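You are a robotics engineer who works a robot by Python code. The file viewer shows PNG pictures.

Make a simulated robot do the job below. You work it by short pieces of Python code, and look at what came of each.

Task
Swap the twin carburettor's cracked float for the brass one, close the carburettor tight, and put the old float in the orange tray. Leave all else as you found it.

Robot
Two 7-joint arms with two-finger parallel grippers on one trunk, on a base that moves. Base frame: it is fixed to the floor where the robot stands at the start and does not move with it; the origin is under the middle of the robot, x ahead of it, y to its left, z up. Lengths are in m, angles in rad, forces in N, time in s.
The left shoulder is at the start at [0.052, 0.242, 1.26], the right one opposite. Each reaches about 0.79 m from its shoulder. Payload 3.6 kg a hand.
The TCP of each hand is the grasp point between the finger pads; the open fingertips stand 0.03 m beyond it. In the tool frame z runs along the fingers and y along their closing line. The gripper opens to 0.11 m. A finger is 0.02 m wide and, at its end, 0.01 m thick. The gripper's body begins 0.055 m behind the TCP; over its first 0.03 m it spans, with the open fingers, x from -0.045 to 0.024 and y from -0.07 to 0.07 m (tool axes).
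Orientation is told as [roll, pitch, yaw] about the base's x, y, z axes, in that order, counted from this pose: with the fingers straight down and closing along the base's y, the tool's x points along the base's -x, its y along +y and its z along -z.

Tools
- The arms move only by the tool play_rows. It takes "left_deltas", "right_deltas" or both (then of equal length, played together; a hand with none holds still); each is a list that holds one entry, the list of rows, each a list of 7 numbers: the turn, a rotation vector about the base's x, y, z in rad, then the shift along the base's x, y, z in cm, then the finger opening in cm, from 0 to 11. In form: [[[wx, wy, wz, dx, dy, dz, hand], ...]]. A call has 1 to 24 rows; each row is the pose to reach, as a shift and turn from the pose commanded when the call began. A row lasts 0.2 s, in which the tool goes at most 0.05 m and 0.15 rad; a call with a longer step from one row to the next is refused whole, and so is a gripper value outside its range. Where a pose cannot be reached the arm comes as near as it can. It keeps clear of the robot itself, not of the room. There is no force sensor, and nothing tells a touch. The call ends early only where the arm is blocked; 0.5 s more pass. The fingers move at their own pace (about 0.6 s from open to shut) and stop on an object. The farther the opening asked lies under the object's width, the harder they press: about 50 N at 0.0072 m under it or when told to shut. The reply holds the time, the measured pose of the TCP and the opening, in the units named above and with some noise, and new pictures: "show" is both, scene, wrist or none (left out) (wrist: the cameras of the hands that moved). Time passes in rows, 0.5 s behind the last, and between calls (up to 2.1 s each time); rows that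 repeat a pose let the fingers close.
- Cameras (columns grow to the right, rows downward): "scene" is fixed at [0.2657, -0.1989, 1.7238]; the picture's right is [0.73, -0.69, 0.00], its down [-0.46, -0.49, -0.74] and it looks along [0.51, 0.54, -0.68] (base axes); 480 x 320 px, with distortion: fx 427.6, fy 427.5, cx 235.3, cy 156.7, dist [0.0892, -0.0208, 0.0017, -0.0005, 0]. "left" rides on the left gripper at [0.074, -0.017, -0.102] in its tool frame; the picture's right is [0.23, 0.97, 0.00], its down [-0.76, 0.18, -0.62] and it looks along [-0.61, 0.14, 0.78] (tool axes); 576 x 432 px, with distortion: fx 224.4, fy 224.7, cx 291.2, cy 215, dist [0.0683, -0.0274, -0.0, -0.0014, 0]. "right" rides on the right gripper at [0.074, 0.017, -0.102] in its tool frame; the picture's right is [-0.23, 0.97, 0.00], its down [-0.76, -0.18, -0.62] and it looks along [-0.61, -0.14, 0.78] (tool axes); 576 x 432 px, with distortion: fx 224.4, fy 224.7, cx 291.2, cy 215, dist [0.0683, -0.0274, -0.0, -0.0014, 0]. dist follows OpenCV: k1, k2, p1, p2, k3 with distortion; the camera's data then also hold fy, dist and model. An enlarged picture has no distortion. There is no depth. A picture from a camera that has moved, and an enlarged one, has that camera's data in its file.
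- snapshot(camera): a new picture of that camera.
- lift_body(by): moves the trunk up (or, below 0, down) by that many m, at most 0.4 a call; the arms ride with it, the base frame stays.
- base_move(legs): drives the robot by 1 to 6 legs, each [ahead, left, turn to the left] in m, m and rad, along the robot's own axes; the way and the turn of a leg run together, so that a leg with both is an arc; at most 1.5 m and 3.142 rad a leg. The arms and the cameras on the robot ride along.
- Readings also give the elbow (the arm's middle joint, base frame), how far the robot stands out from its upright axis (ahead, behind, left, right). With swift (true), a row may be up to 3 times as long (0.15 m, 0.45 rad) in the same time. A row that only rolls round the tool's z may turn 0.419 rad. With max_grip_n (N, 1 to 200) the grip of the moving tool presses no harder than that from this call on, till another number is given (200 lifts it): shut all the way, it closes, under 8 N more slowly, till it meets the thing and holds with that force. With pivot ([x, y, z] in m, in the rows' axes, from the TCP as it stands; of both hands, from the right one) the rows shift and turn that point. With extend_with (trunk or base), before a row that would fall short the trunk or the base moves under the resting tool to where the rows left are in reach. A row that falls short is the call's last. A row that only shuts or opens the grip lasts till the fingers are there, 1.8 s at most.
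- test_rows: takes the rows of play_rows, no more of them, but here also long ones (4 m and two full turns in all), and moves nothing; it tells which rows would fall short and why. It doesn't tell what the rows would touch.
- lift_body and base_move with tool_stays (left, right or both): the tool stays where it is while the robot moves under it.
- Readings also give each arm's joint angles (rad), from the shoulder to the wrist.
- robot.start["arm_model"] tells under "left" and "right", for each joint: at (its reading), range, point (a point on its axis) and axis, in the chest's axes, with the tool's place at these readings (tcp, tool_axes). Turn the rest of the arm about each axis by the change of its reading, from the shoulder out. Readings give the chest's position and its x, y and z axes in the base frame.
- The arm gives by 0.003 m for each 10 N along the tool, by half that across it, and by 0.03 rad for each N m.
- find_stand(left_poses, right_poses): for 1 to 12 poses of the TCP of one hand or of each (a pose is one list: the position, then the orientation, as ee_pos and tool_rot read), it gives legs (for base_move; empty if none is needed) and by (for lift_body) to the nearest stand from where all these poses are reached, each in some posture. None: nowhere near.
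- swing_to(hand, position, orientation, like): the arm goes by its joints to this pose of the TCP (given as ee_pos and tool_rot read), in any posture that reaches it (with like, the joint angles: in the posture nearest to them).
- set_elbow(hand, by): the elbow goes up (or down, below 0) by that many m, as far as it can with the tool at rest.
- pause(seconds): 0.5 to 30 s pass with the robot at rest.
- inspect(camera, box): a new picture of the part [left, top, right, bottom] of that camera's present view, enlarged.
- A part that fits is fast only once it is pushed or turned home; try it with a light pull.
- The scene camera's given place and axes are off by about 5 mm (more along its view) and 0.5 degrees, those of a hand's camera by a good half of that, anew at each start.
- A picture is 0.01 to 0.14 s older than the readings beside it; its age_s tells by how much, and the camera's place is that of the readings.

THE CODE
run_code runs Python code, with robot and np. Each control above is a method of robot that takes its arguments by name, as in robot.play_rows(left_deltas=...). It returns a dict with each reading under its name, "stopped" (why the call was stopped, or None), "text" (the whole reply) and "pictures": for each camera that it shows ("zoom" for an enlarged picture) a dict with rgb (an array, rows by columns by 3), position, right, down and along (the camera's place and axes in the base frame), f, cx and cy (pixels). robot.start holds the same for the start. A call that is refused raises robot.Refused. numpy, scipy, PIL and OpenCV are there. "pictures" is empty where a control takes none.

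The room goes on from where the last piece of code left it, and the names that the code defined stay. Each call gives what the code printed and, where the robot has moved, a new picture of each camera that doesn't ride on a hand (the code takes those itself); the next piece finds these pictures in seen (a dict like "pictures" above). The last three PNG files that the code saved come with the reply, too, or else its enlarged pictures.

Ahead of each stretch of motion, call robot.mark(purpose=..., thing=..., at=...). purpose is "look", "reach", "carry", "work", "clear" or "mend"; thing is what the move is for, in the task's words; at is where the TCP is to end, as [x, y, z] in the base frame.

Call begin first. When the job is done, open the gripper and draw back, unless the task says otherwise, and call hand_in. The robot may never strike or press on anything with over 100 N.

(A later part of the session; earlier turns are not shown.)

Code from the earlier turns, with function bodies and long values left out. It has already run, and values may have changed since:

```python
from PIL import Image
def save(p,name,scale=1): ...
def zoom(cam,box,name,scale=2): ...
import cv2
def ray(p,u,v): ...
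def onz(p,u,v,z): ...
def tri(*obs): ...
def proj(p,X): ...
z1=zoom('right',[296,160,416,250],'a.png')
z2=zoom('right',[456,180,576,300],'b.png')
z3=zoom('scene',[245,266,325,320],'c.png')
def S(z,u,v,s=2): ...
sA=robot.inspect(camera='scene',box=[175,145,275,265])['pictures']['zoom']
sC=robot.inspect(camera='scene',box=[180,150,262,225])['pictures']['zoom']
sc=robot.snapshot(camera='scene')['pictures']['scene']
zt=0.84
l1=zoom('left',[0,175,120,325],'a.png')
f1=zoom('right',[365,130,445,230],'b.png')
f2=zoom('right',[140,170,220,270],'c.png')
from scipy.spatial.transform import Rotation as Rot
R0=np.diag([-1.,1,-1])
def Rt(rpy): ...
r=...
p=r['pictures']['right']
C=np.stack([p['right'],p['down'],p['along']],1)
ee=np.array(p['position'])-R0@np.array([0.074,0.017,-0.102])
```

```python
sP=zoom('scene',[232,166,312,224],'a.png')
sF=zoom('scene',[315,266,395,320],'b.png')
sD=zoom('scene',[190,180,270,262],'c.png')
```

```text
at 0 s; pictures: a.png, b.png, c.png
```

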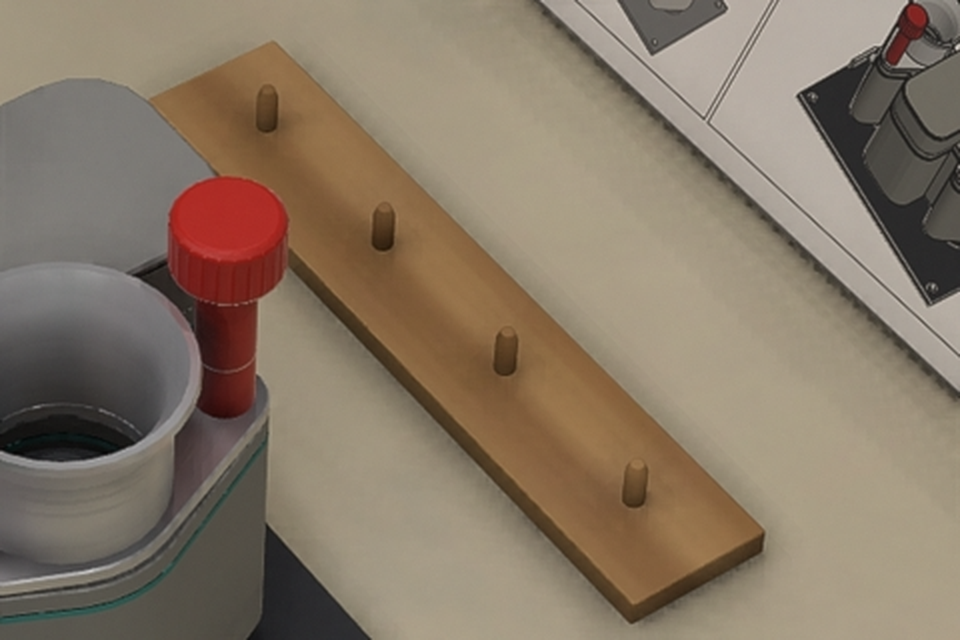

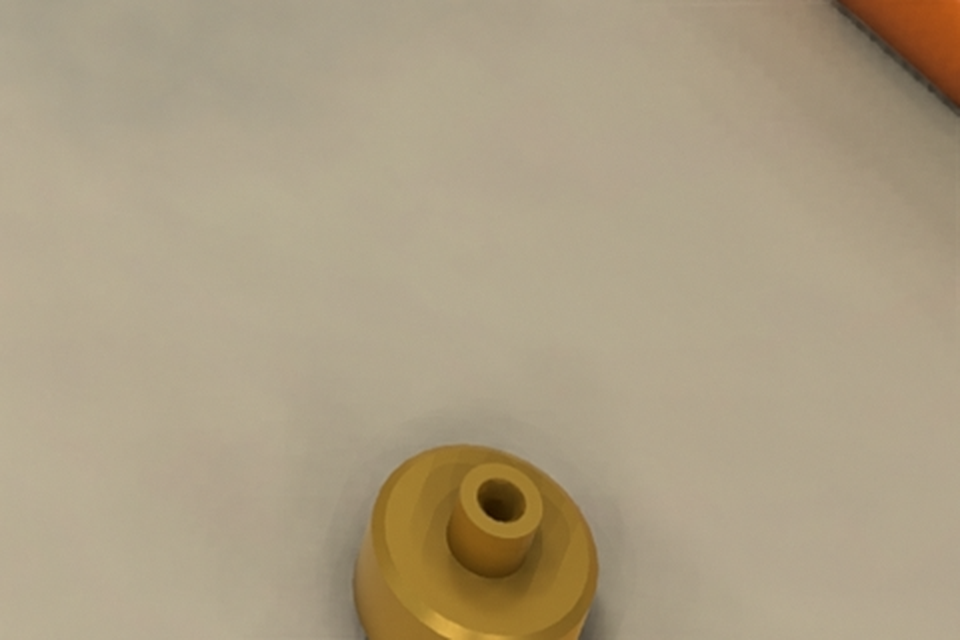

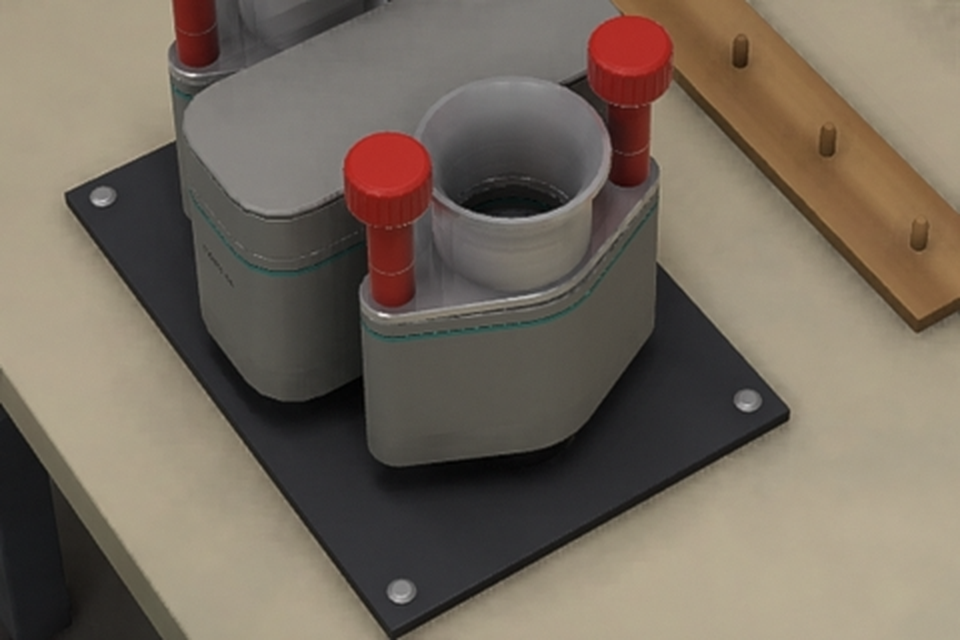

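```python
def toRobot(P,stand):
    c,s=np.cos(stand[2]),np.sin(stand[2]); d=np.array(P[:2])-np.array(stand[:2])
    return [float(c*d[0]+s*d[1]),float(-s*d[0]+c*d[1]),float(P[2])]
pts=dict(NR=(0.678,0.298,1.02),FL=(0.782,0.395,1.06),p1=(0.897,0.397,0.93),p1h=(0.897,0.397,1.06),p4=(0.871,0.246,0.93),hole=(0.63,-0.02,0.9),brass=(0.76,-0.04,0.9),tray=(0.935,-0.04,0.905))
for stand in ([0.344,0.45,-0.168],[0.35,0.45,-0.168],[0.37,0.44,-0.168]):
    print(stand)
    for k,P in pts.items():
        q=toRobot(P,stand)
        print(k,np.round(q,3),robot.find_stand(right_poses=[q+[0,0,0]])['text'].replace('\n',' '))
```

```text
[0.344, 0.45, -0.168]
NR [ 0.355 -0.094  1.02 ] legs: [] by: 0.0
FL [0.441 0.019 1.06 ] legs: [] by: 0.0
p1 [0.554 0.04  0.93 ] legs: [[0.15, 0.0, 0.0]] by: 0.0
p1h [0.554 0.04  1.06 ] legs: [[0.075, 0.075, 0.0]] by: 0.0
p4 [ 0.554 -0.113  0.93 ] legs: [[0.075, 0.0, 0.0]] by: 0.0
hole [ 0.361 -0.416  0.9  ] legs: [] by: 0.0
brass [ 0.492 -0.414  0.9  ] legs: [] by: -0.1
tray [ 0.665 -0.384  0.905] legs: [[0.15, 0.0, 0.0]] by: -0.1
[0.35, 0.45, -0.168]
NR [ 0.349 -0.095  1.02 ] legs: [] by: 0.0
FL [0.435 0.018 1.06 ] legs: [] by: 0.0
p1 [0.548 0.039 0.93 ] legs: [[0.075, 0.0, 0.0]] by: -0.1
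p1h [0.548 0.039 1.06 ] legs: [[0.075, 0.075, 0.0]] by: 0.0
p4 [ 0.548 -0.114  0.93 ] legs: [[0.075, 0.0, 0.0]] by: 0.0
hole [ 0.355 -0.417  0.9  ] legs: [] by: 0.0
brass [ 0.486 -0.415  0.9  ] legs: [] by: -0.1
tray [ 0.659 -0.385  0.905] legs: [[0.15, 0.0, 0.0]] by: -0.1
[0.37, 0.44, -0.168]
NR [ 0.327 -0.088  1.02 ] legs: [] by: 0.0
FL [0.414 0.025 1.06 ] legs: [] by: 0.0
p1 [0.527 0.046 0.93 ] legs: [[0.075, 0.075, 0.0]] by: 0.0
p1h [0.527 0.046 1.06 ] legs: [[0.075, 0.075, 0.0]] by: 0.0
p4 [ 0.526 -0.107  0.93 ] legs: [] by: -0.1
hole [ 0.333 -0.41   0.9  ] legs: [] by: 0.0
brass [ 0.465 -0.408  0.9  ] legs: [] by: 0.0
tray [ 0.637 -0.379  0.905] legs: [[0.15, -0.075, 0.0]] by: 0.0
at 0 s; pictures: scene
```

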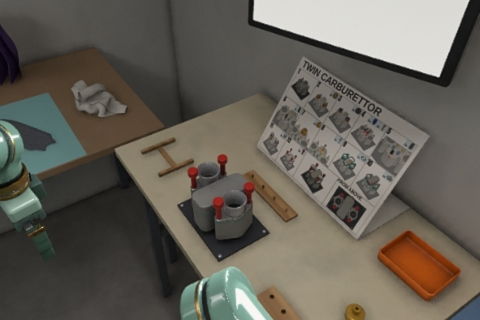

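```python
stand=[0.35,0.42,0.12]
ee0=np.array(robot.start['right_ee_pos'])
for k,P in pts.items():
    q=np.array(toRobot(P,stand)); d=(q-ee0)*100
    t=robot.test_rows(right_deltas=[[[0,0,-0.29,*d.tolist(),5]]])
    print(k,q,t['text'].replace('\n',' | '))
q=np.array(toRobot(pts['NR'],stand)); d=(q-ee0)*100
for yaw in (-4.5,-4,-3.5,-3,1,1.5,2,2.5,3):
    rows=[[0,0,0,*d.tolist(),5]]+[[0,0,float(y),*d.tolist(),5] for y in np.linspace(0,yaw,6)[1:]]
    print(yaw,robot.test_rows(right_deltas=[rows])['text'].replace('\n',' | '))
print(t.keys())
```

```text
NR [ 0.311  -0.1604  1.02  ] every row is in reach
FL [ 0.4259 -0.0765  1.06  ] every row is in reach
p1 [ 0.5403 -0.0883  0.93  ] every row is in reach
p1h [ 0.5403 -0.0883  1.06  ] every row is in reach
p4 [ 0.4964 -0.2351  0.93  ] every row is in reach
hole [ 0.2253 -0.4704  0.9   ] every row is in reach
brass [ 0.352  -0.5058  0.9   ] every row is in reach
tray [ 0.5257 -0.5267  0.905 ] right hand would fall short: row 1 (row 1: joint 7 at its end (1 is at the shoulder); short by 0.082 m and 0.035 rad; another posture of the arm reaches the last pose; with extend_with the robot looks for a place from which the rows are in reach)
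-4.5 every row is in reach
-4 every row is in reach
-3.5 every row is in reach
-3 every row is in reach
1 every row is in reach
1.5 right hand would fall short: row 6 (row 6: joint 3, 7 at its end (1 is at the shoulder); short by 0.0 m and 0.209 rad; another posture of the arm reaches the last pose; with extend_with the robot looks for a place from which the rows are in reach)
2 right hand would fall short: row 5, 6 (row 5: joint 3, 7 at its end (1 is at the shoulder); short by 0.002 m and 0.279 rad; another posture of the arm reaches the last pose; with extend_with the robot looks for a place from which the rows are in reach)
2.5 right hand would fall short: row 4, 5, 6 (row 4: joint 3, 7 at its end (1 is at the shoulder); short by 0.001 m and 0.175 rad; another posture of the arm reaches the last pose; with extend_with the robot looks for a place from which the rows are in reach)
3 right hand would fall short: row 4, 5, 6 (row 4: joint 3, 7 at its end (1 is at the shoulder); short by 0.0 m and 0.506 rad; another posture of the arm reaches the last pose; with extend_with the robot looks for a place from which the rows are in reach)
dict_keys(['stopped', 'text', 'right hand would fall short', 'pictures'])
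at 0 s; pictures: scene
```

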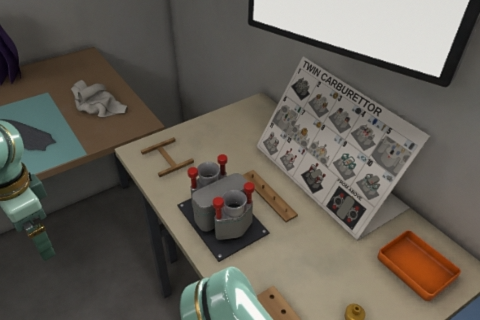

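```python
def leg_to(cur,tgt):
    th=tgt[2]-cur[2]; d=np.array(tgt[:2])-np.array(cur[:2])
    a=-(cur[2]+th/2); c,s=np.cos(a),np.sin(a)
    k=1 if abs(th)<1e-6 else (th/2)/np.sin(th/2)
    return [float(k*(c*d[0]-s*d[1])),float(k*(s*d[0]+c*d[1])),float(th)]
robot.mark(purpose='reach',thing='twin carburettor',at=[0.76,0.45,1.10])
r=robot.base_move(legs=[leg_to([0,0,0.004],[0.25,0.30,0.085])])
print(r['text'])
st=r
v1=robot.snapshot(camera='right')['pictures']['right']; save(v1,'a.png',2)
lv1=robot.snapshot(camera='left')['pictures']['left']; save(lv1,'b.png',1.5)
```

```text
clock: 3.8
left_ee_pos: [0.5436, 0.761, 1.0889]
left_tool_rot: [-0.002, 0.003, 0.084]
left_finger_gap: 0.1099
left_joint angles: [0.208, 1.772, -0.178, 2.136, 2.229, -1.702, 1.044]
left_elbow: [0.273, 0.8537, 1.3185]
right_ee_pos: [0.6567, 0.3189, 1.1041]
right_tool_rot: [0.001, 0.002, 0.084]
right_finger_gap: 0.1098
right_joint angles: [1.944, 0.271, -1.789, 1.777, -1.824, 1.655, -2.187]
right_elbow: [0.618, 0.0366, 1.3428]
trunk travel left (down, up): [-0.375, 0.388]
robot x, y, heading: [0.2468, 0.3054, 0.083]
stands out: [0.471, 0.328, 0.62, 0.355]
chest position: [0.2784, 0.3043, 1.2615]
chest axes: [[0.9925, 0.0838, -0.0894], [-0.0841, 0.9965, -0.0005], [0.0891, 0.008, 0.996]]
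at 4 s; pictures: scene, a.png, b.png
```

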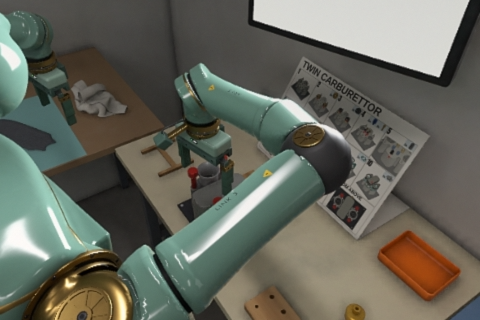

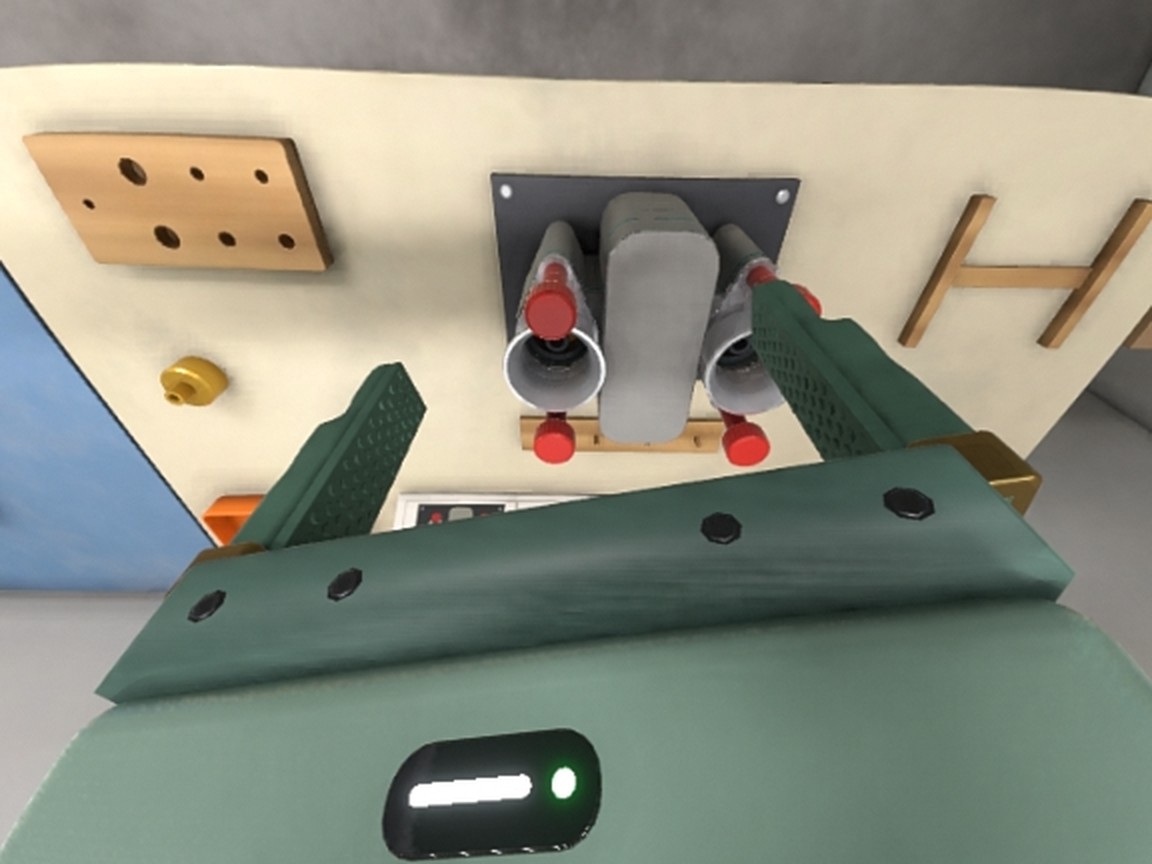

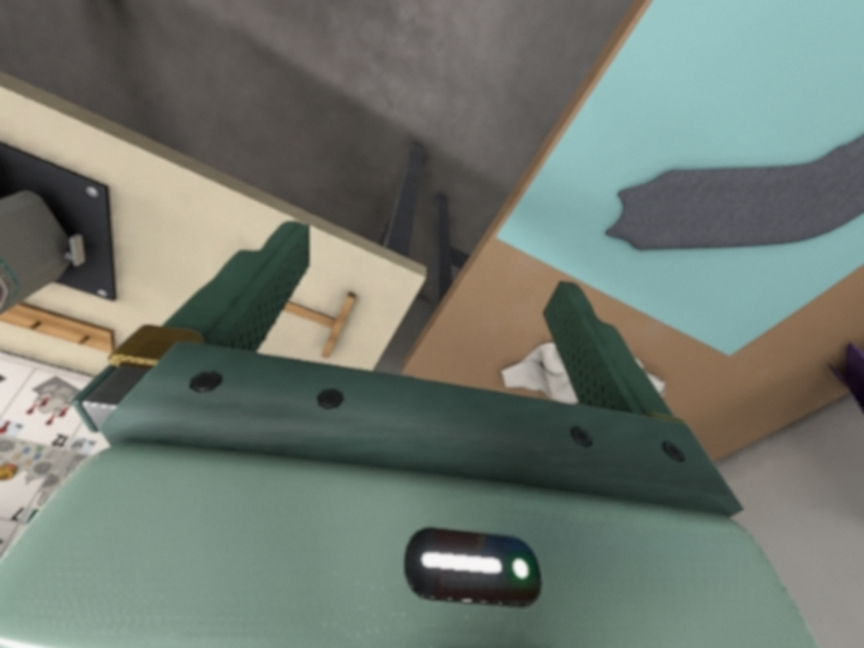

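```python
v1a=zoom('right',[236,76,412,240],'a.png')
v1b=zoom('right',[10,60,190,215],'b.png')
v1c=zoom('right',[245,135,395,240],'c.png')
```

```text
at 4 s; pictures: a.png, b.png, c.png
```

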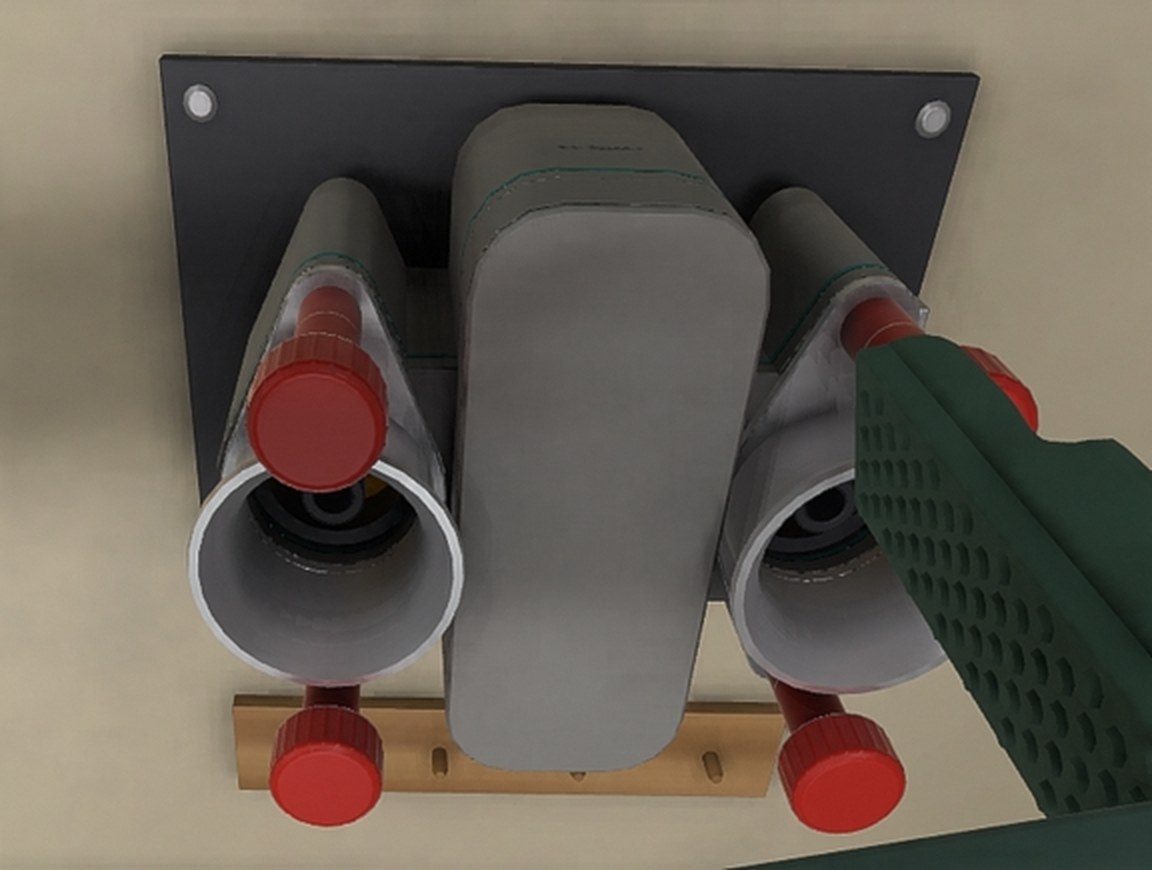

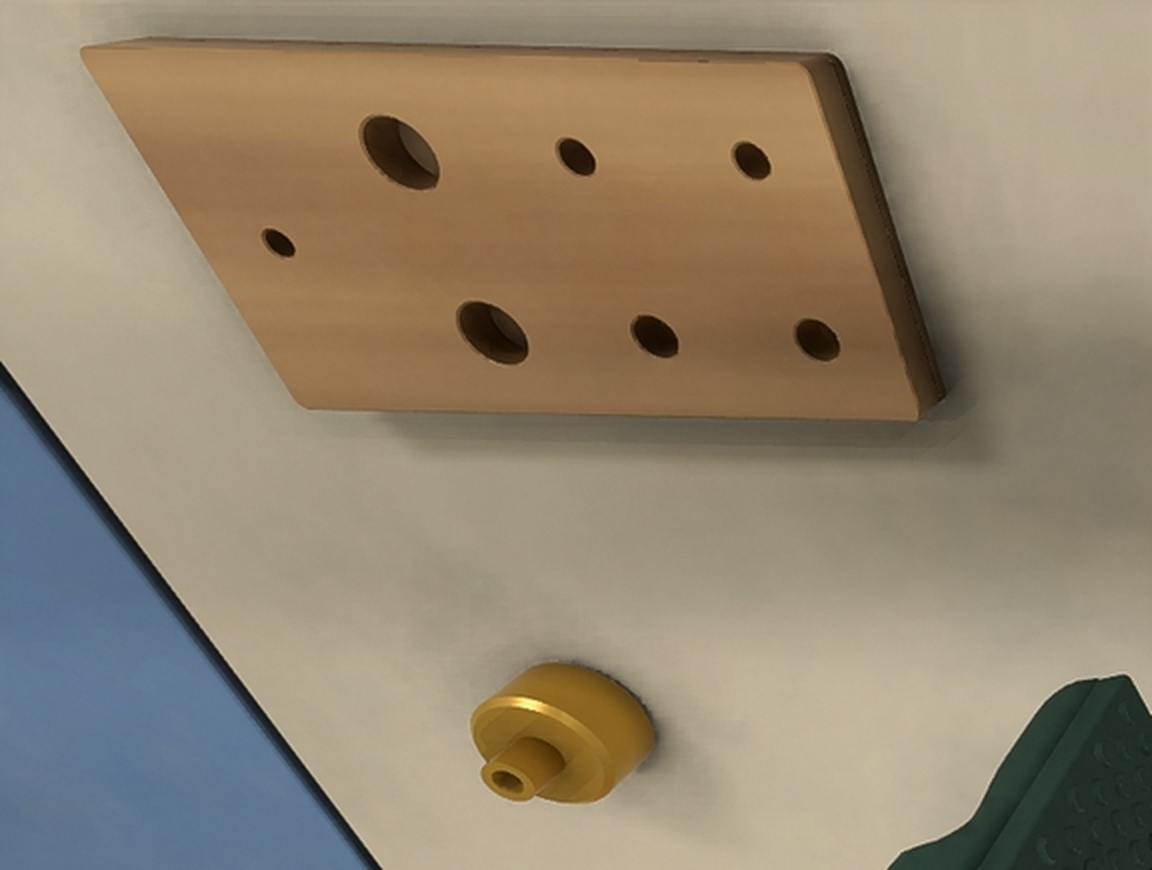

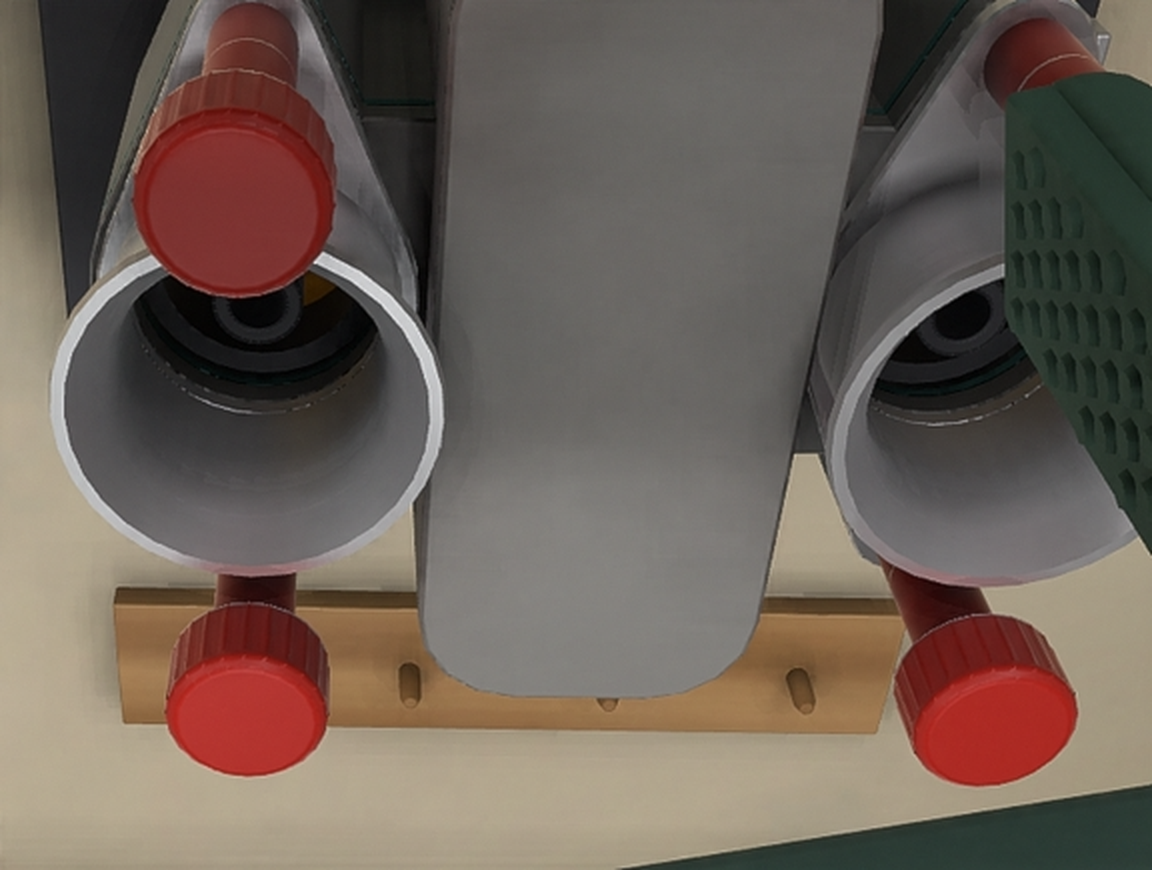

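```python
from scipy.optimize import least_squares
def Cm(p): return np.stack([p['right'],p['down'],p['along']],1)
print('cam v1 in tool frame',Rt(st['right_tool_rot']).T@(v1['position']-np.array(st['right_ee_pos'])),Rt(st['right_tool_rot']).T@Cm(v1))
MOUNT={'right':(np.array([0.074,0.017,-0.102]),R0.T@Cm(z1))}
OBS=[]  # (name, cam, viewid, pic, u, v)
def ob(cam,vid,pic,s=2,**kw):
    for k,(u,v) in kw.items(): OBS.append((k,cam,vid,pic,(u+.5)/s-.5,(v+.5)/s-.5))
ob('right','r0',z1,hA=(250,523),hB=(461,430),hC=(445,589),hD=(672,419),hE=(644,579),hF=(885,408),hG=(844,569))
ob('right','r1',v1b,hA=(278,243),hB=(399,152),hC=(492,332),hD=(576,157),hE=(654,336),hF=(752,160),hG=(817,339),brass=(507,780))
ob('left','l0',l1,hA=(194,203),hB=(332,195),hC=(360,286),hD=(482,235),hE=(502,321),brass=(237,527))
ob('scene','s',z3,hE=(459,541),hG=(320,368))
ob('right','r0',z2,snr=(281,121),snl=(1078,80),NR=(897,637),cnl=(1141,42),cnr=(253,90))
ob('right','r1',v1a,snr=(199,103),snl=(934,119),cnl=(979,77),cnr=(161,59))
ob('right','r1',v1c,NR=(234,208),FR=(247,720),FL=(995,733),p3=(411,702),p1=(806,708),p2=(609,706),bfr=(123,722),bnr=(115,603),bfl=(878,733))
ob('scene','s',sD,snr=(402,590),snl=(103,195),sfr=(748,399),NR=(388,163),cnl=(65,193),cnr=(394,632))
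ob('scene','s',sC,NR=(456,434),FR=(720,305),FL=(491,63),NL=(238,177))
ob('scene','s',sP,FR=(229,216),p1=(267,90),p2=(385,207),p3=(507,332),p4=(637,464),bfr=(765,533),bnr=(633,607),bfl=(274,41))
ob('scene','s',sF,brass=(501,499))
LEVEL=[['hA','hB','hC','hD','hE','hF','hG'],['snr','snl','sfr'],['NR','FR','FL','NL'],['p1','p2','p3','p4'],['bfr','bnr','bfl'],['cnl','cnr']]
CAL={c:np.zeros(6) for c in ('right','left','scene')}
def corr(p,c6,v6=None):
    C=Cm(p); q=dict(p); o=np.array(p['position'])+C@c6[3:]; C=C@Rot.from_rotvec(c6[:3]).as_matrix()
    if v6 is not None: o=o+v6[3:]; C=Rot.from_rotvec(v6[:3]).as_matrix()@C
    q['position']=o;q['right'],q['down'],q['along']=C.T
    return q
def pj(p,X):
    if p.get('dist',None) is not None: return proj(p,X)
    c=(np.atleast_2d(X)-p['position'])@Cm(p)
    return np.stack([p['f']*c[:,0]/c[:,2]+p['cx'],p['f']*c[:,1]/c[:,2]+p['cy']],1)
PT={};VIEW={}
EXTRA=[]
def BA(vs=(0.0005,0.0004),verbose=True):
    names=sorted({o[0] for o in OBS}); vids=sorted({o[2] for o in OBS if o[1]!='scene'})
    for n in names:
        if n not in PT:
            oo=[(o[3],o[4],o[5]) for o in OBS if o[0]==n]
            PT[n]=tri(*oo)[0] if len({o[2] for o in OBS if o[0]==n})>1 else onz(*oo[0],0.9)
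    cams=['right','left','scene']
    x0=np.concatenate([CAL[c] for c in cams]+[VIEW.get(v,np.zeros(6)) for v in vids]+[PT[n] for n in names])
    def un(x):
        c={k:x[6*i:6*i+6] for i,k in enumerate(cams)}
        v={k:x[18+6*i:24+6*i] for i,k in enumerate(vids)}
        b=18+6*len(vids); P={k:x[b+3*i:b+3*i+3] for i,k in enumerate(names)}
        return c,v,P
    def f(x):
        c,v,P=un(x);res=[];cache={}
        for n,cam,vid,p,u,w in OBS:
            if id(p) not in cache: cache[id(p)]=corr(p,c[cam],v.get(vid))
            res+=list((pj(cache[id(p)],P[n])[0]-[u,w])/0.7)
        for k in cams:
            s=1 if k=='scene' else .6
            res+=list(c[k][:3]/(0.007*s))+list(c[k][3:]/(np.array([.004,.004,.007])*s))
        for k in vids: res+=list(v[k][:3]/vs[0])+list(v[k][3:]/vs[1])
        for g in LEVEL:
            g=[k for k in g if k in P]; m=np.mean([P[k][2] for k in g]); res+=[(P[k][2]-m)/0.0002 for k in g]
        for e in EXTRA: res+=list(e(c,v,P))
        return np.array(res)
    s=least_squares(f,x0,x_scale=1e-3,loss='soft_l1',f_scale=2)
    c,v,P=un(s.x); CAL.update(c);VIEW.update(v);PT.update(P)
    sd=np.sqrt(np.diag(np.linalg.pinv(s.jac.T@s.jac))); cs,_,Ps=un(sd)
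    rr=s.fun[:2*len(OBS)].reshape(-1,2)*.7
    if verbose:
        print('rms px',np.sqrt((rr**2).mean()),'cost',s.cost)
        print('bad',[(o[0],o[2],np.round(e,1).tolist()) for o,e in zip(OBS,rr) if np.abs(e).max()>1.5])
        for k in cams: print(k,CAL[k],cs[k])
        for k in vids: print(k,VIEW[k])
        for k in names: print(k,PT[k],Ps[k])
BA()
```

```text
cam v1 in tool frame [ 0.0736  0.0182 -0.1021] [[-0.2265 -0.7616 -0.6072]
 [ 0.974  -0.1755 -0.1432]
 [ 0.0024 -0.6238  0.7815]]
rms px 0.23613620034960617 cost 11.608179222495577
bad []
right [-0.0011  0.0008  0.0041  0.0002  0.0014  0.0037] [0.0026 0.0014 0.0015 0.0019 0.0018 0.0034]
left [-0.0009 -0.0035 -0.0011 -0.0003 -0.0004 -0.0068] [0.0033 0.0034 0.003  0.0019 0.0019 0.0038]
scene [ 0.003  -0.007   0.0028 -0.0021  0.0016  0.0103] [0.0019 0.0022 0.0023 0.0026 0.0024 0.0032]
l0 [-0. -0. -0. -0. -0.  0.]
r0 [-0.     -0.0001 -0.0002  0.     -0.0001  0.0001]
r1 [ 0.      0.0001  0.0001  0.      0.0001 -0.0001]
FL [0.7768 0.4026 1.0014] [0.0028 0.002  0.003 ]
FR [0.7571 0.2882 1.0014] [0.0028 0.002  0.003 ]
NL [0.6936 0.4165 1.0014] [0.0027 0.0021 0.003 ]
NR [0.6742 0.3022 1.0013] [0.0027 0.002  0.003 ]
bfl [0.9091 0.423  0.8566] [0.0031 0.0022 0.0033]
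bfr [0.8753 0.2257 0.8567] [0.003  0.0022 0.0033]
bnr [0.8365 0.2325 0.8566] [0.003  0.0021 0.0033]
brass [ 0.7515 -0.0321  0.8882] [0.0029 0.0022 0.0031]
cnl [0.6683 0.4679 0.8564] [0.0028 0.0021 0.0031]
cnr [0.6337 0.2615 0.8563] [0.0028 0.002  0.0031]
hA [ 0.6134 -0.0041  0.8666] [0.0028 0.0021 0.0031]
hB [0.6002 0.0386 0.8666] [0.0028 0.0021 0.0031]
hC [0.6395 0.032  0.8666] [0.0029 0.0021 0.0031]
hD [0.6071 0.0781 0.8666] [0.0028 0.002  0.0031]
hE [0.6462 0.0713 0.8666] [0.0028 0.0021 0.0031]
hF [0.6137 0.1176 0.8666] [0.0028 0.002  0.0031]
hG [0.6529 0.1108 0.8665] [0.0028 0.0021 0.0031]
p1 [0.8846 0.4012 0.8707] [0.003  0.0022 0.0033]
p2 [0.8767 0.352  0.8707] [0.003  0.0021 0.0033]
p3 [0.868  0.3028 0.8707] [0.003  0.0021 0.0033]
p4 [0.8595 0.2533 0.8707] [0.0031 0.0022 0.0033]
sfr [0.7726 0.2478 0.858 ] [0.003  0.0021 0.0031]
snl [0.6762 0.457  0.858 ] [0.0028 0.0021 0.0031]
snr [0.6444 0.2693 0.858 ] [0.0028 0.002  0.0031]
at 4 s; pictures: none, as the robot has not moved
```

```python
CT={'right':R0.T@Cm(z1)}; PM={'right':np.array([0.0738,0.0173,-0.1022])}
def toolpic(p,cam='right'):
    q=dict(p); q['position']=PM[cam].copy(); q['right'],q['down'],q['along']=CT[cam].T; return q
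# refine nominal mount orientation from the readings
Rs=[Rt(robot.start['right_tool_rot']).T@Cm(z1),Rt(st['right_tool_rot']).T@Cm(v1)]
CT['right']=Rot.from_matrix(Rs).mean().as_matrix(); print(CT['right'])
FO=[(toolpic(f1),1,1,(331,112)),(toolpic(f1),1,-1,(333,378)),(toolpic(f2),-1,1,(744,96)),(toolpic(f2),-1,-1,(855,298))]
def ff(x):
    c=np.r_[CAL['right'][:3],x[:3]]; res=[]
    for p,sy,sx,uv in FO:
        res+=list(pj(corr(p,c),[sx*x[3],sy*x[4],0.03])[0]*2+.5-uv)
    return res
for g in (0.055,0.0555,0.056,0.0565):
    s=least_squares(lambda x:ff(np.r_[x,g]),[0,0,0,0.01],x_scale=1e-3); print(g,s.x,np.round(s.fun,1))
from scipy.ndimage import map_coordinates,gaussian_filter
def cp(p,cam='right'): return corr(p,CAL[cam])
def circ(c,r,a): return np.stack([c[0]+r*np.cos(a),c[1]+r*np.sin(a),c[2]+0*a],1)
def overlay(p,name,circles=(),points=(),s=2,lines=()):
    im=np.array(Image.fromarray(np.asarray(p['rgb']).astype(np.uint8)).resize((p['rgb'].shape[1]*s,p['rgb'].shape[0]*s),Image.LANCZOS))
    for c,r in circles:
        for u,v in (pj(p,circ(c,r,np.linspace(0,2*np.pi,48,endpoint=False)))+.5)*s-.5:
            if abs(u)<5000 and abs(v)<5000: cv2.circle(im,(int(round(u*8)),int(round(v*8))),9,(0,255,0),-1,cv2.LINE_AA,3)
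    for X in points:
        u,v=(pj(p,np.array(X))[0]+.5)*s-.5; cv2.drawMarker(im,(int(round(u)),int(round(v))),(0,255,255),cv2.MARKER_CROSS,12,1)
    for L in lines:
        uv=(pj(p,np.array(L))+.5)*s-.5; cv2.polylines(im,[np.round(uv*8).astype(np.int32)],False,(255,255,0),1,cv2.LINE_AA,3)
    Image.fromarray(im).save(name)
def fitc(obs,c0,r0,fix={}):
    # obs: list of (corrected pic,[(u,v) at 2x])
    keys=[k for k in range(4) if k not in fix]; x0=np.r_[c0,r0]
    for k,v in fix.items(): x0[k]=v
    def f(y):
        x=x0.copy();x[keys]=y
        return [1000*(np.linalg.norm(onz(*S(p,u,v),x[2])[:2]-x[:2])-x[3]) for p,L in obs for u,v in L]
    s=least_squares(f,x0[keys],x_scale=1e-3); x=x0.copy();x[keys]=s.x
    return x,np.round(s.fun,2)
V=cp(v1c);SC=cp(sC,'scene')
print('trR',fitc([(V,[(51,400),(443,415),(250,577),(102,512),(392,518),(148,250),(330,252)]),(SC,[(699,420),(595,338),(595,501),(492,392)])],[0.716,0.295,0.98],0.026))
print('trL',fitc([(V,[(831,460),(1000,264),(990,586),(880,545),(1130,545)]),(SC,[(375,100),(375,244),(471,172),(274,160)])],[0.735,0.41,0.98],0.026))
nn=PT['NR']
overlay(V,'a.png',[(PT[k]-[0,0,dz],0.011) for k in ('NR','FR','FL') for dz in (0.001,0.014)]+[(PT[k]-[0,0,.052],0.006) for k in ('NR','NL')])
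overlay(SC,'b.png',[(PT[k]-[0,0,dz],0.011) for k in ('NR','FR','FL','NL') for dz in (0.001,0.014)]+[(PT[k]-[0,0,.052],0.006) for k in ('NR','NL','FR','FL')])
```

```text
[[-0.2261 -0.7624 -0.6063]
 [ 0.9741 -0.1767 -0.1411]
 [ 0.0005 -0.6225  0.7826]]
0.055 [0.0023 0.001  0.0065 0.0098] [-0.5 -2.7 -2.  -9.4 -0.7  3.8  3.6  9.6]
0.0555 [0.0023 0.0012 0.0052 0.0098] [-0.5 -2.7 -2.  -9.4 -0.7  3.8  3.6  9.6]
0.056 [0.0023 0.0014 0.0039 0.0099] [-0.5 -2.7 -2.  -9.4 -0.7  3.8  3.6  9.6]
0.0565 [0.0023 0.0016 0.0026 0.01  ] [-0.5 -2.7 -2.  -9.4 -0.7  3.8  3.6  9.6]
trR (array([0.7154, 0.295 , 0.9818, 0.029 ]), array([-0.23,  0.01,  0.5 , -0.39, -0.67,  0.41,  0.1 ,  0.01,  0.64,
        0.06, -0.44]))
trL (array([0.7372, 0.4117, 0.978 , 0.0295]), array([ 0.67, -0.18,  0.13, -0.7 ,  0.3 ,  0.46,  0.53, -0.65, -0.56]))
at 4 s; pictures: a.png, b.png
```

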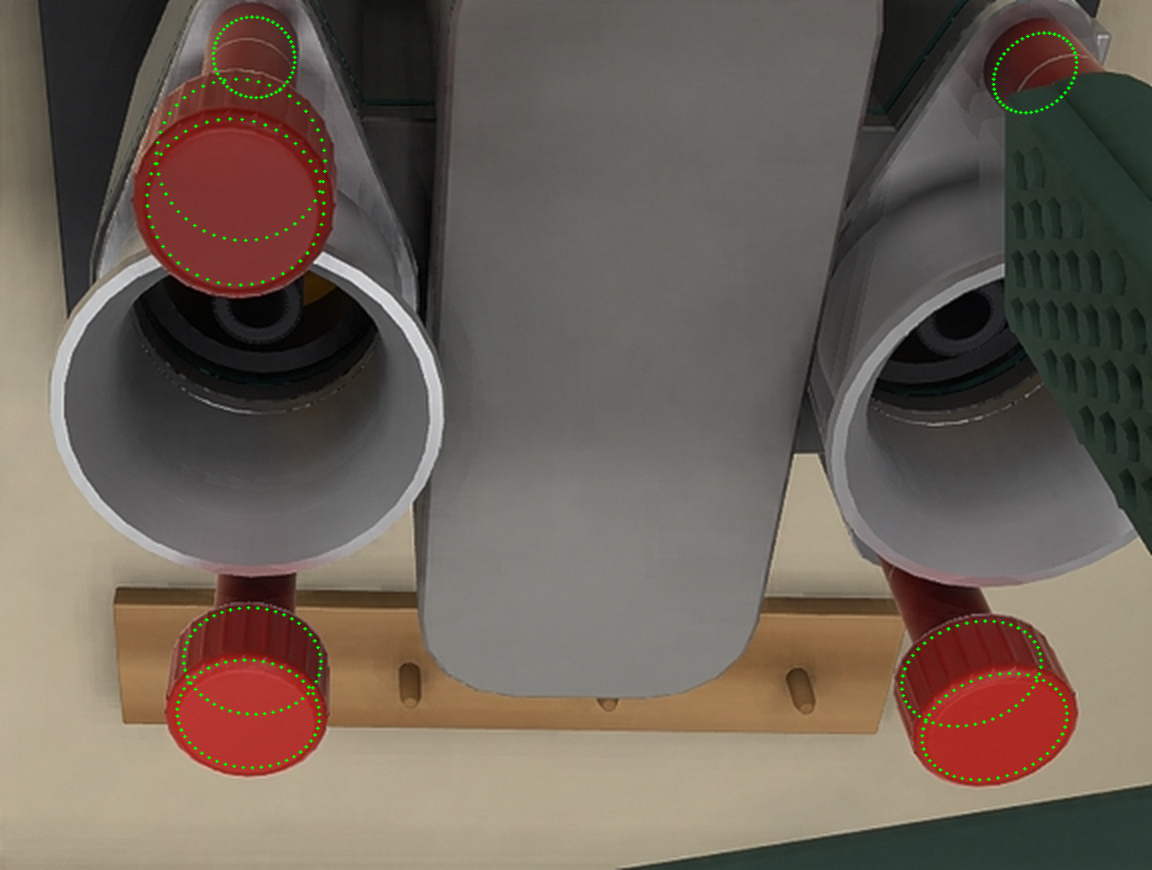

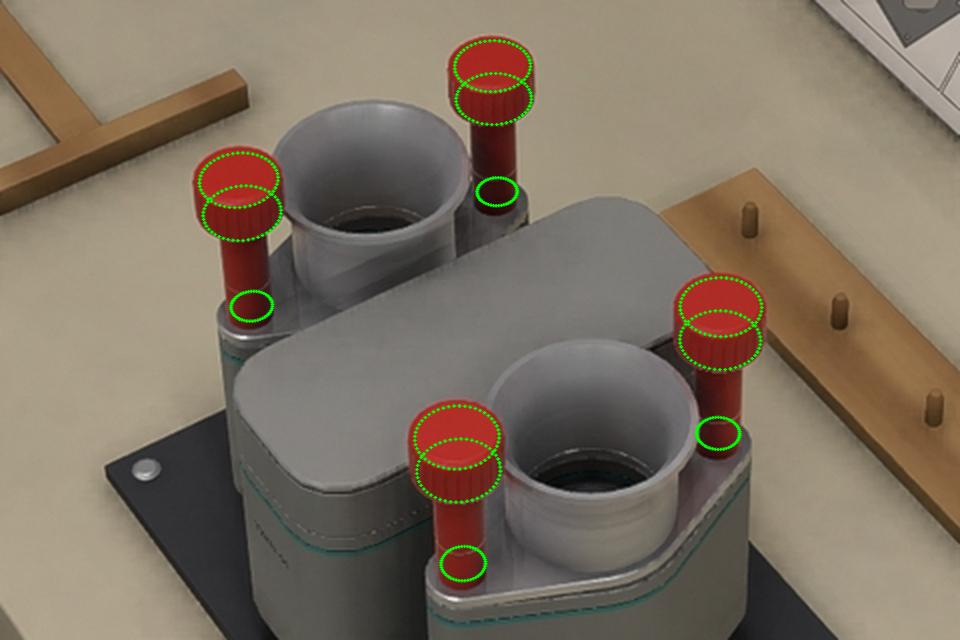

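```python
robot.mark(purpose='reach',thing='red nut (far left)',at=[0.76,0.45,1.10])
r=robot.base_move(legs=[leg_to(st['robot x, y, heading'],[0.35,0.42,0.12])])
print(r['text']); st=r
v2=robot.snapshot(camera='right')['pictures']['right']; save(v2,'a.png',2)
lv2=robot.snapshot(camera='left')['pictures']['left']; save(lv2,'b.png',1.5)
```

```text
clock: 6.3
left_ee_pos: [0.6289, 0.883, 1.0903]
left_tool_rot: [0.001, 0.0, 0.123]
left_finger_gap: 0.1099
left_joint angles: [0.208, 1.772, -0.178, 2.136, 2.229, -1.702, 1.044]
left_elbow: [0.3561, 0.9703, 1.3194]
right_ee_pos: [0.7597, 0.447, 1.1032]
right_tool_rot: [0.0, 0.001, 0.119]
right_finger_gap: 0.1098
right_joint angles: [1.944, 0.271, -1.789, 1.777, -1.824, 1.655, -2.187]
right_elbow: [0.7301, 0.1638, 1.3416]
trunk travel left (down, up): [-0.375, 0.388]
robot x, y, heading: [0.3475, 0.4184, 0.125]
stands out: [0.47, 0.301, 0.62, 0.356]
chest position: [0.3811, 0.42, 1.2611]
chest axes: [[0.9888, 0.1203, -0.0889], [-0.1208, 0.9927, 0.0001], [0.0882, 0.0107, 0.996]]
at 6 s; pictures: scene, a.png, b.png
```

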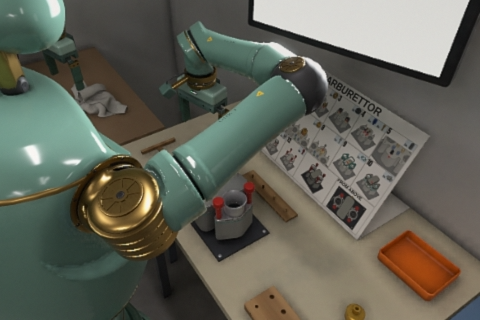

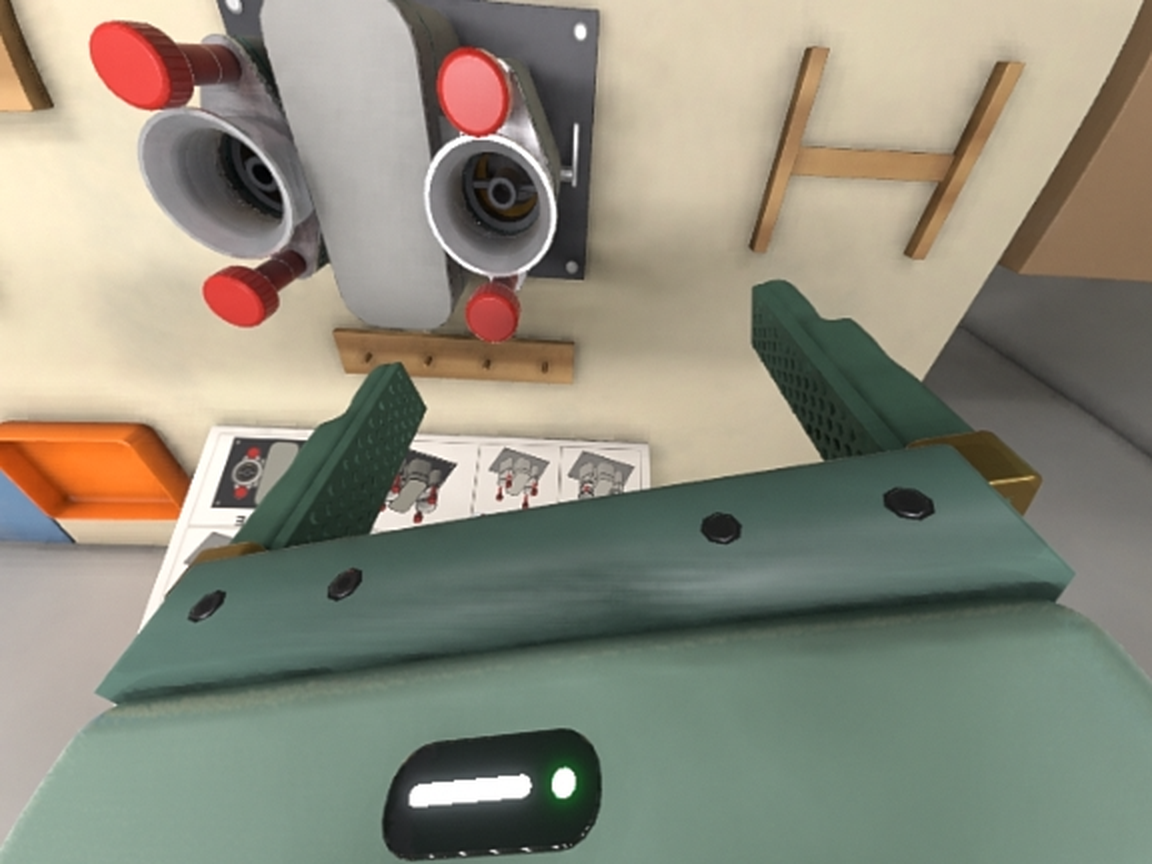

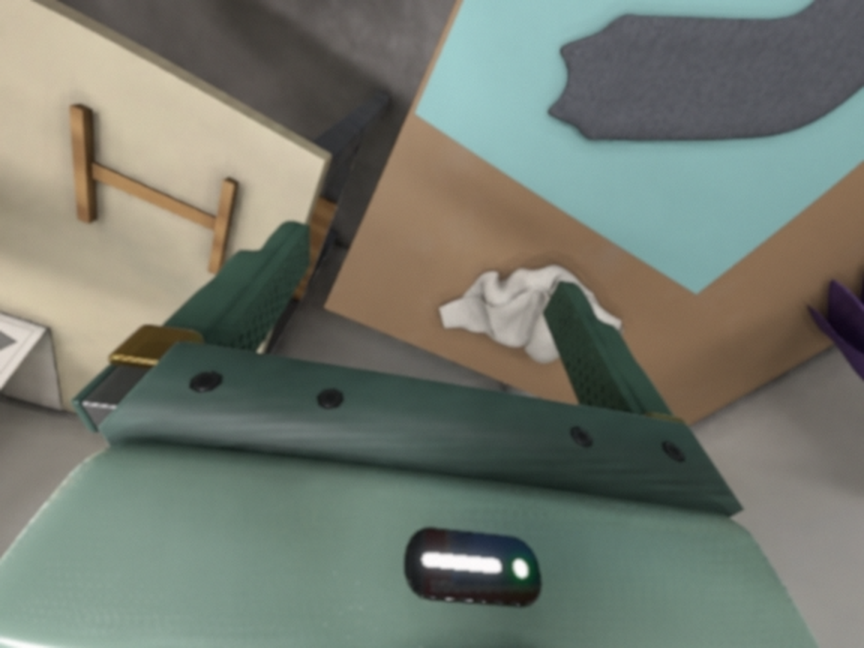

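```python
v2a=zoom('right',[160,0,310,140],'a.png')
v2b=zoom('right',[160,125,300,200],'b.png')
v2c=zoom('right',[30,0,180,170],'c.png')
def pose(hand='right',p=None):
    if p is None: p=robot.snapshot(camera=hand)['pictures'][hand]
    R=Cm(p)@CT[hand].T; U,_,Vt=np.linalg.svd(R); R=U@Vt
    return np.array(p['position'])-R@PM[hand],R
def rpy(R): return Rot.from_matrix(R@R0).as_euler('xyz')
p,R=pose(); print(p,rpy(R))
for k in ('FL','NL','FR','NR'):
    d=((PT[k]+[0,0,0.017]-p)*100).tolist()
    for yaw in (-5.4,-5.1,-4.8,-4.5,0.6,0.9,1.2):
        rows=[[0,0,0,*d,5]]+[[0,0,float(y),*d,5] for y in np.linspace(0,yaw-0.12,8)[1:]]
        print(k,yaw,robot.test_rows(right_deltas=[rows])['text'][:130])
```

```text
[0.7603 0.4485 1.1042] [ 0.0019 -0.0011  0.1193]
FL -5.4 every row is in reach
FL -5.1 every row is in reach
FL -4.8 every row is in reach
FL -4.5 every row is in reach
FL 0.6 every row is in reach
FL 0.9 every row is in reach
FL 1.2 right hand would fall short: row 8 (row 8: joint 7 at its end (1 is at the shoulder); short by 0.001 m and 0.157 rad; another post
NL -5.4 every row is in reach
NL -5.1 every row is in reach
NL -4.8 every row is in reach
NL -4.5 every row is in reach
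NL 0.6 every row is in reach
NL 0.9 every row is in reach
NL 1.2 every row is in reach
FR -5.4 every row is in reach
FR -5.1 every row is in reach
FR -4.8 every row is in reach
FR -4.5 every row is in reach
FR 0.6 every row is in reach
FR 0.9 every row is in reach
FR 1.2 right hand would fall short: row 8 (row 8: joint 3, 7 at its end (1 is at the shoulder); short by 0.001 m and 0.175 rad; another p
NR -5.4 every row is in reach
NR -5.1 every row is in reach
NR -4.8 every row is in reach
NR -4.5 every row is in reach
NR 0.6 every row is in reach
NR 0.9 every row is in reach
NR 1.2 every row is in reach
at 6 s; pictures: scene, a.png, b.png, c.png
```

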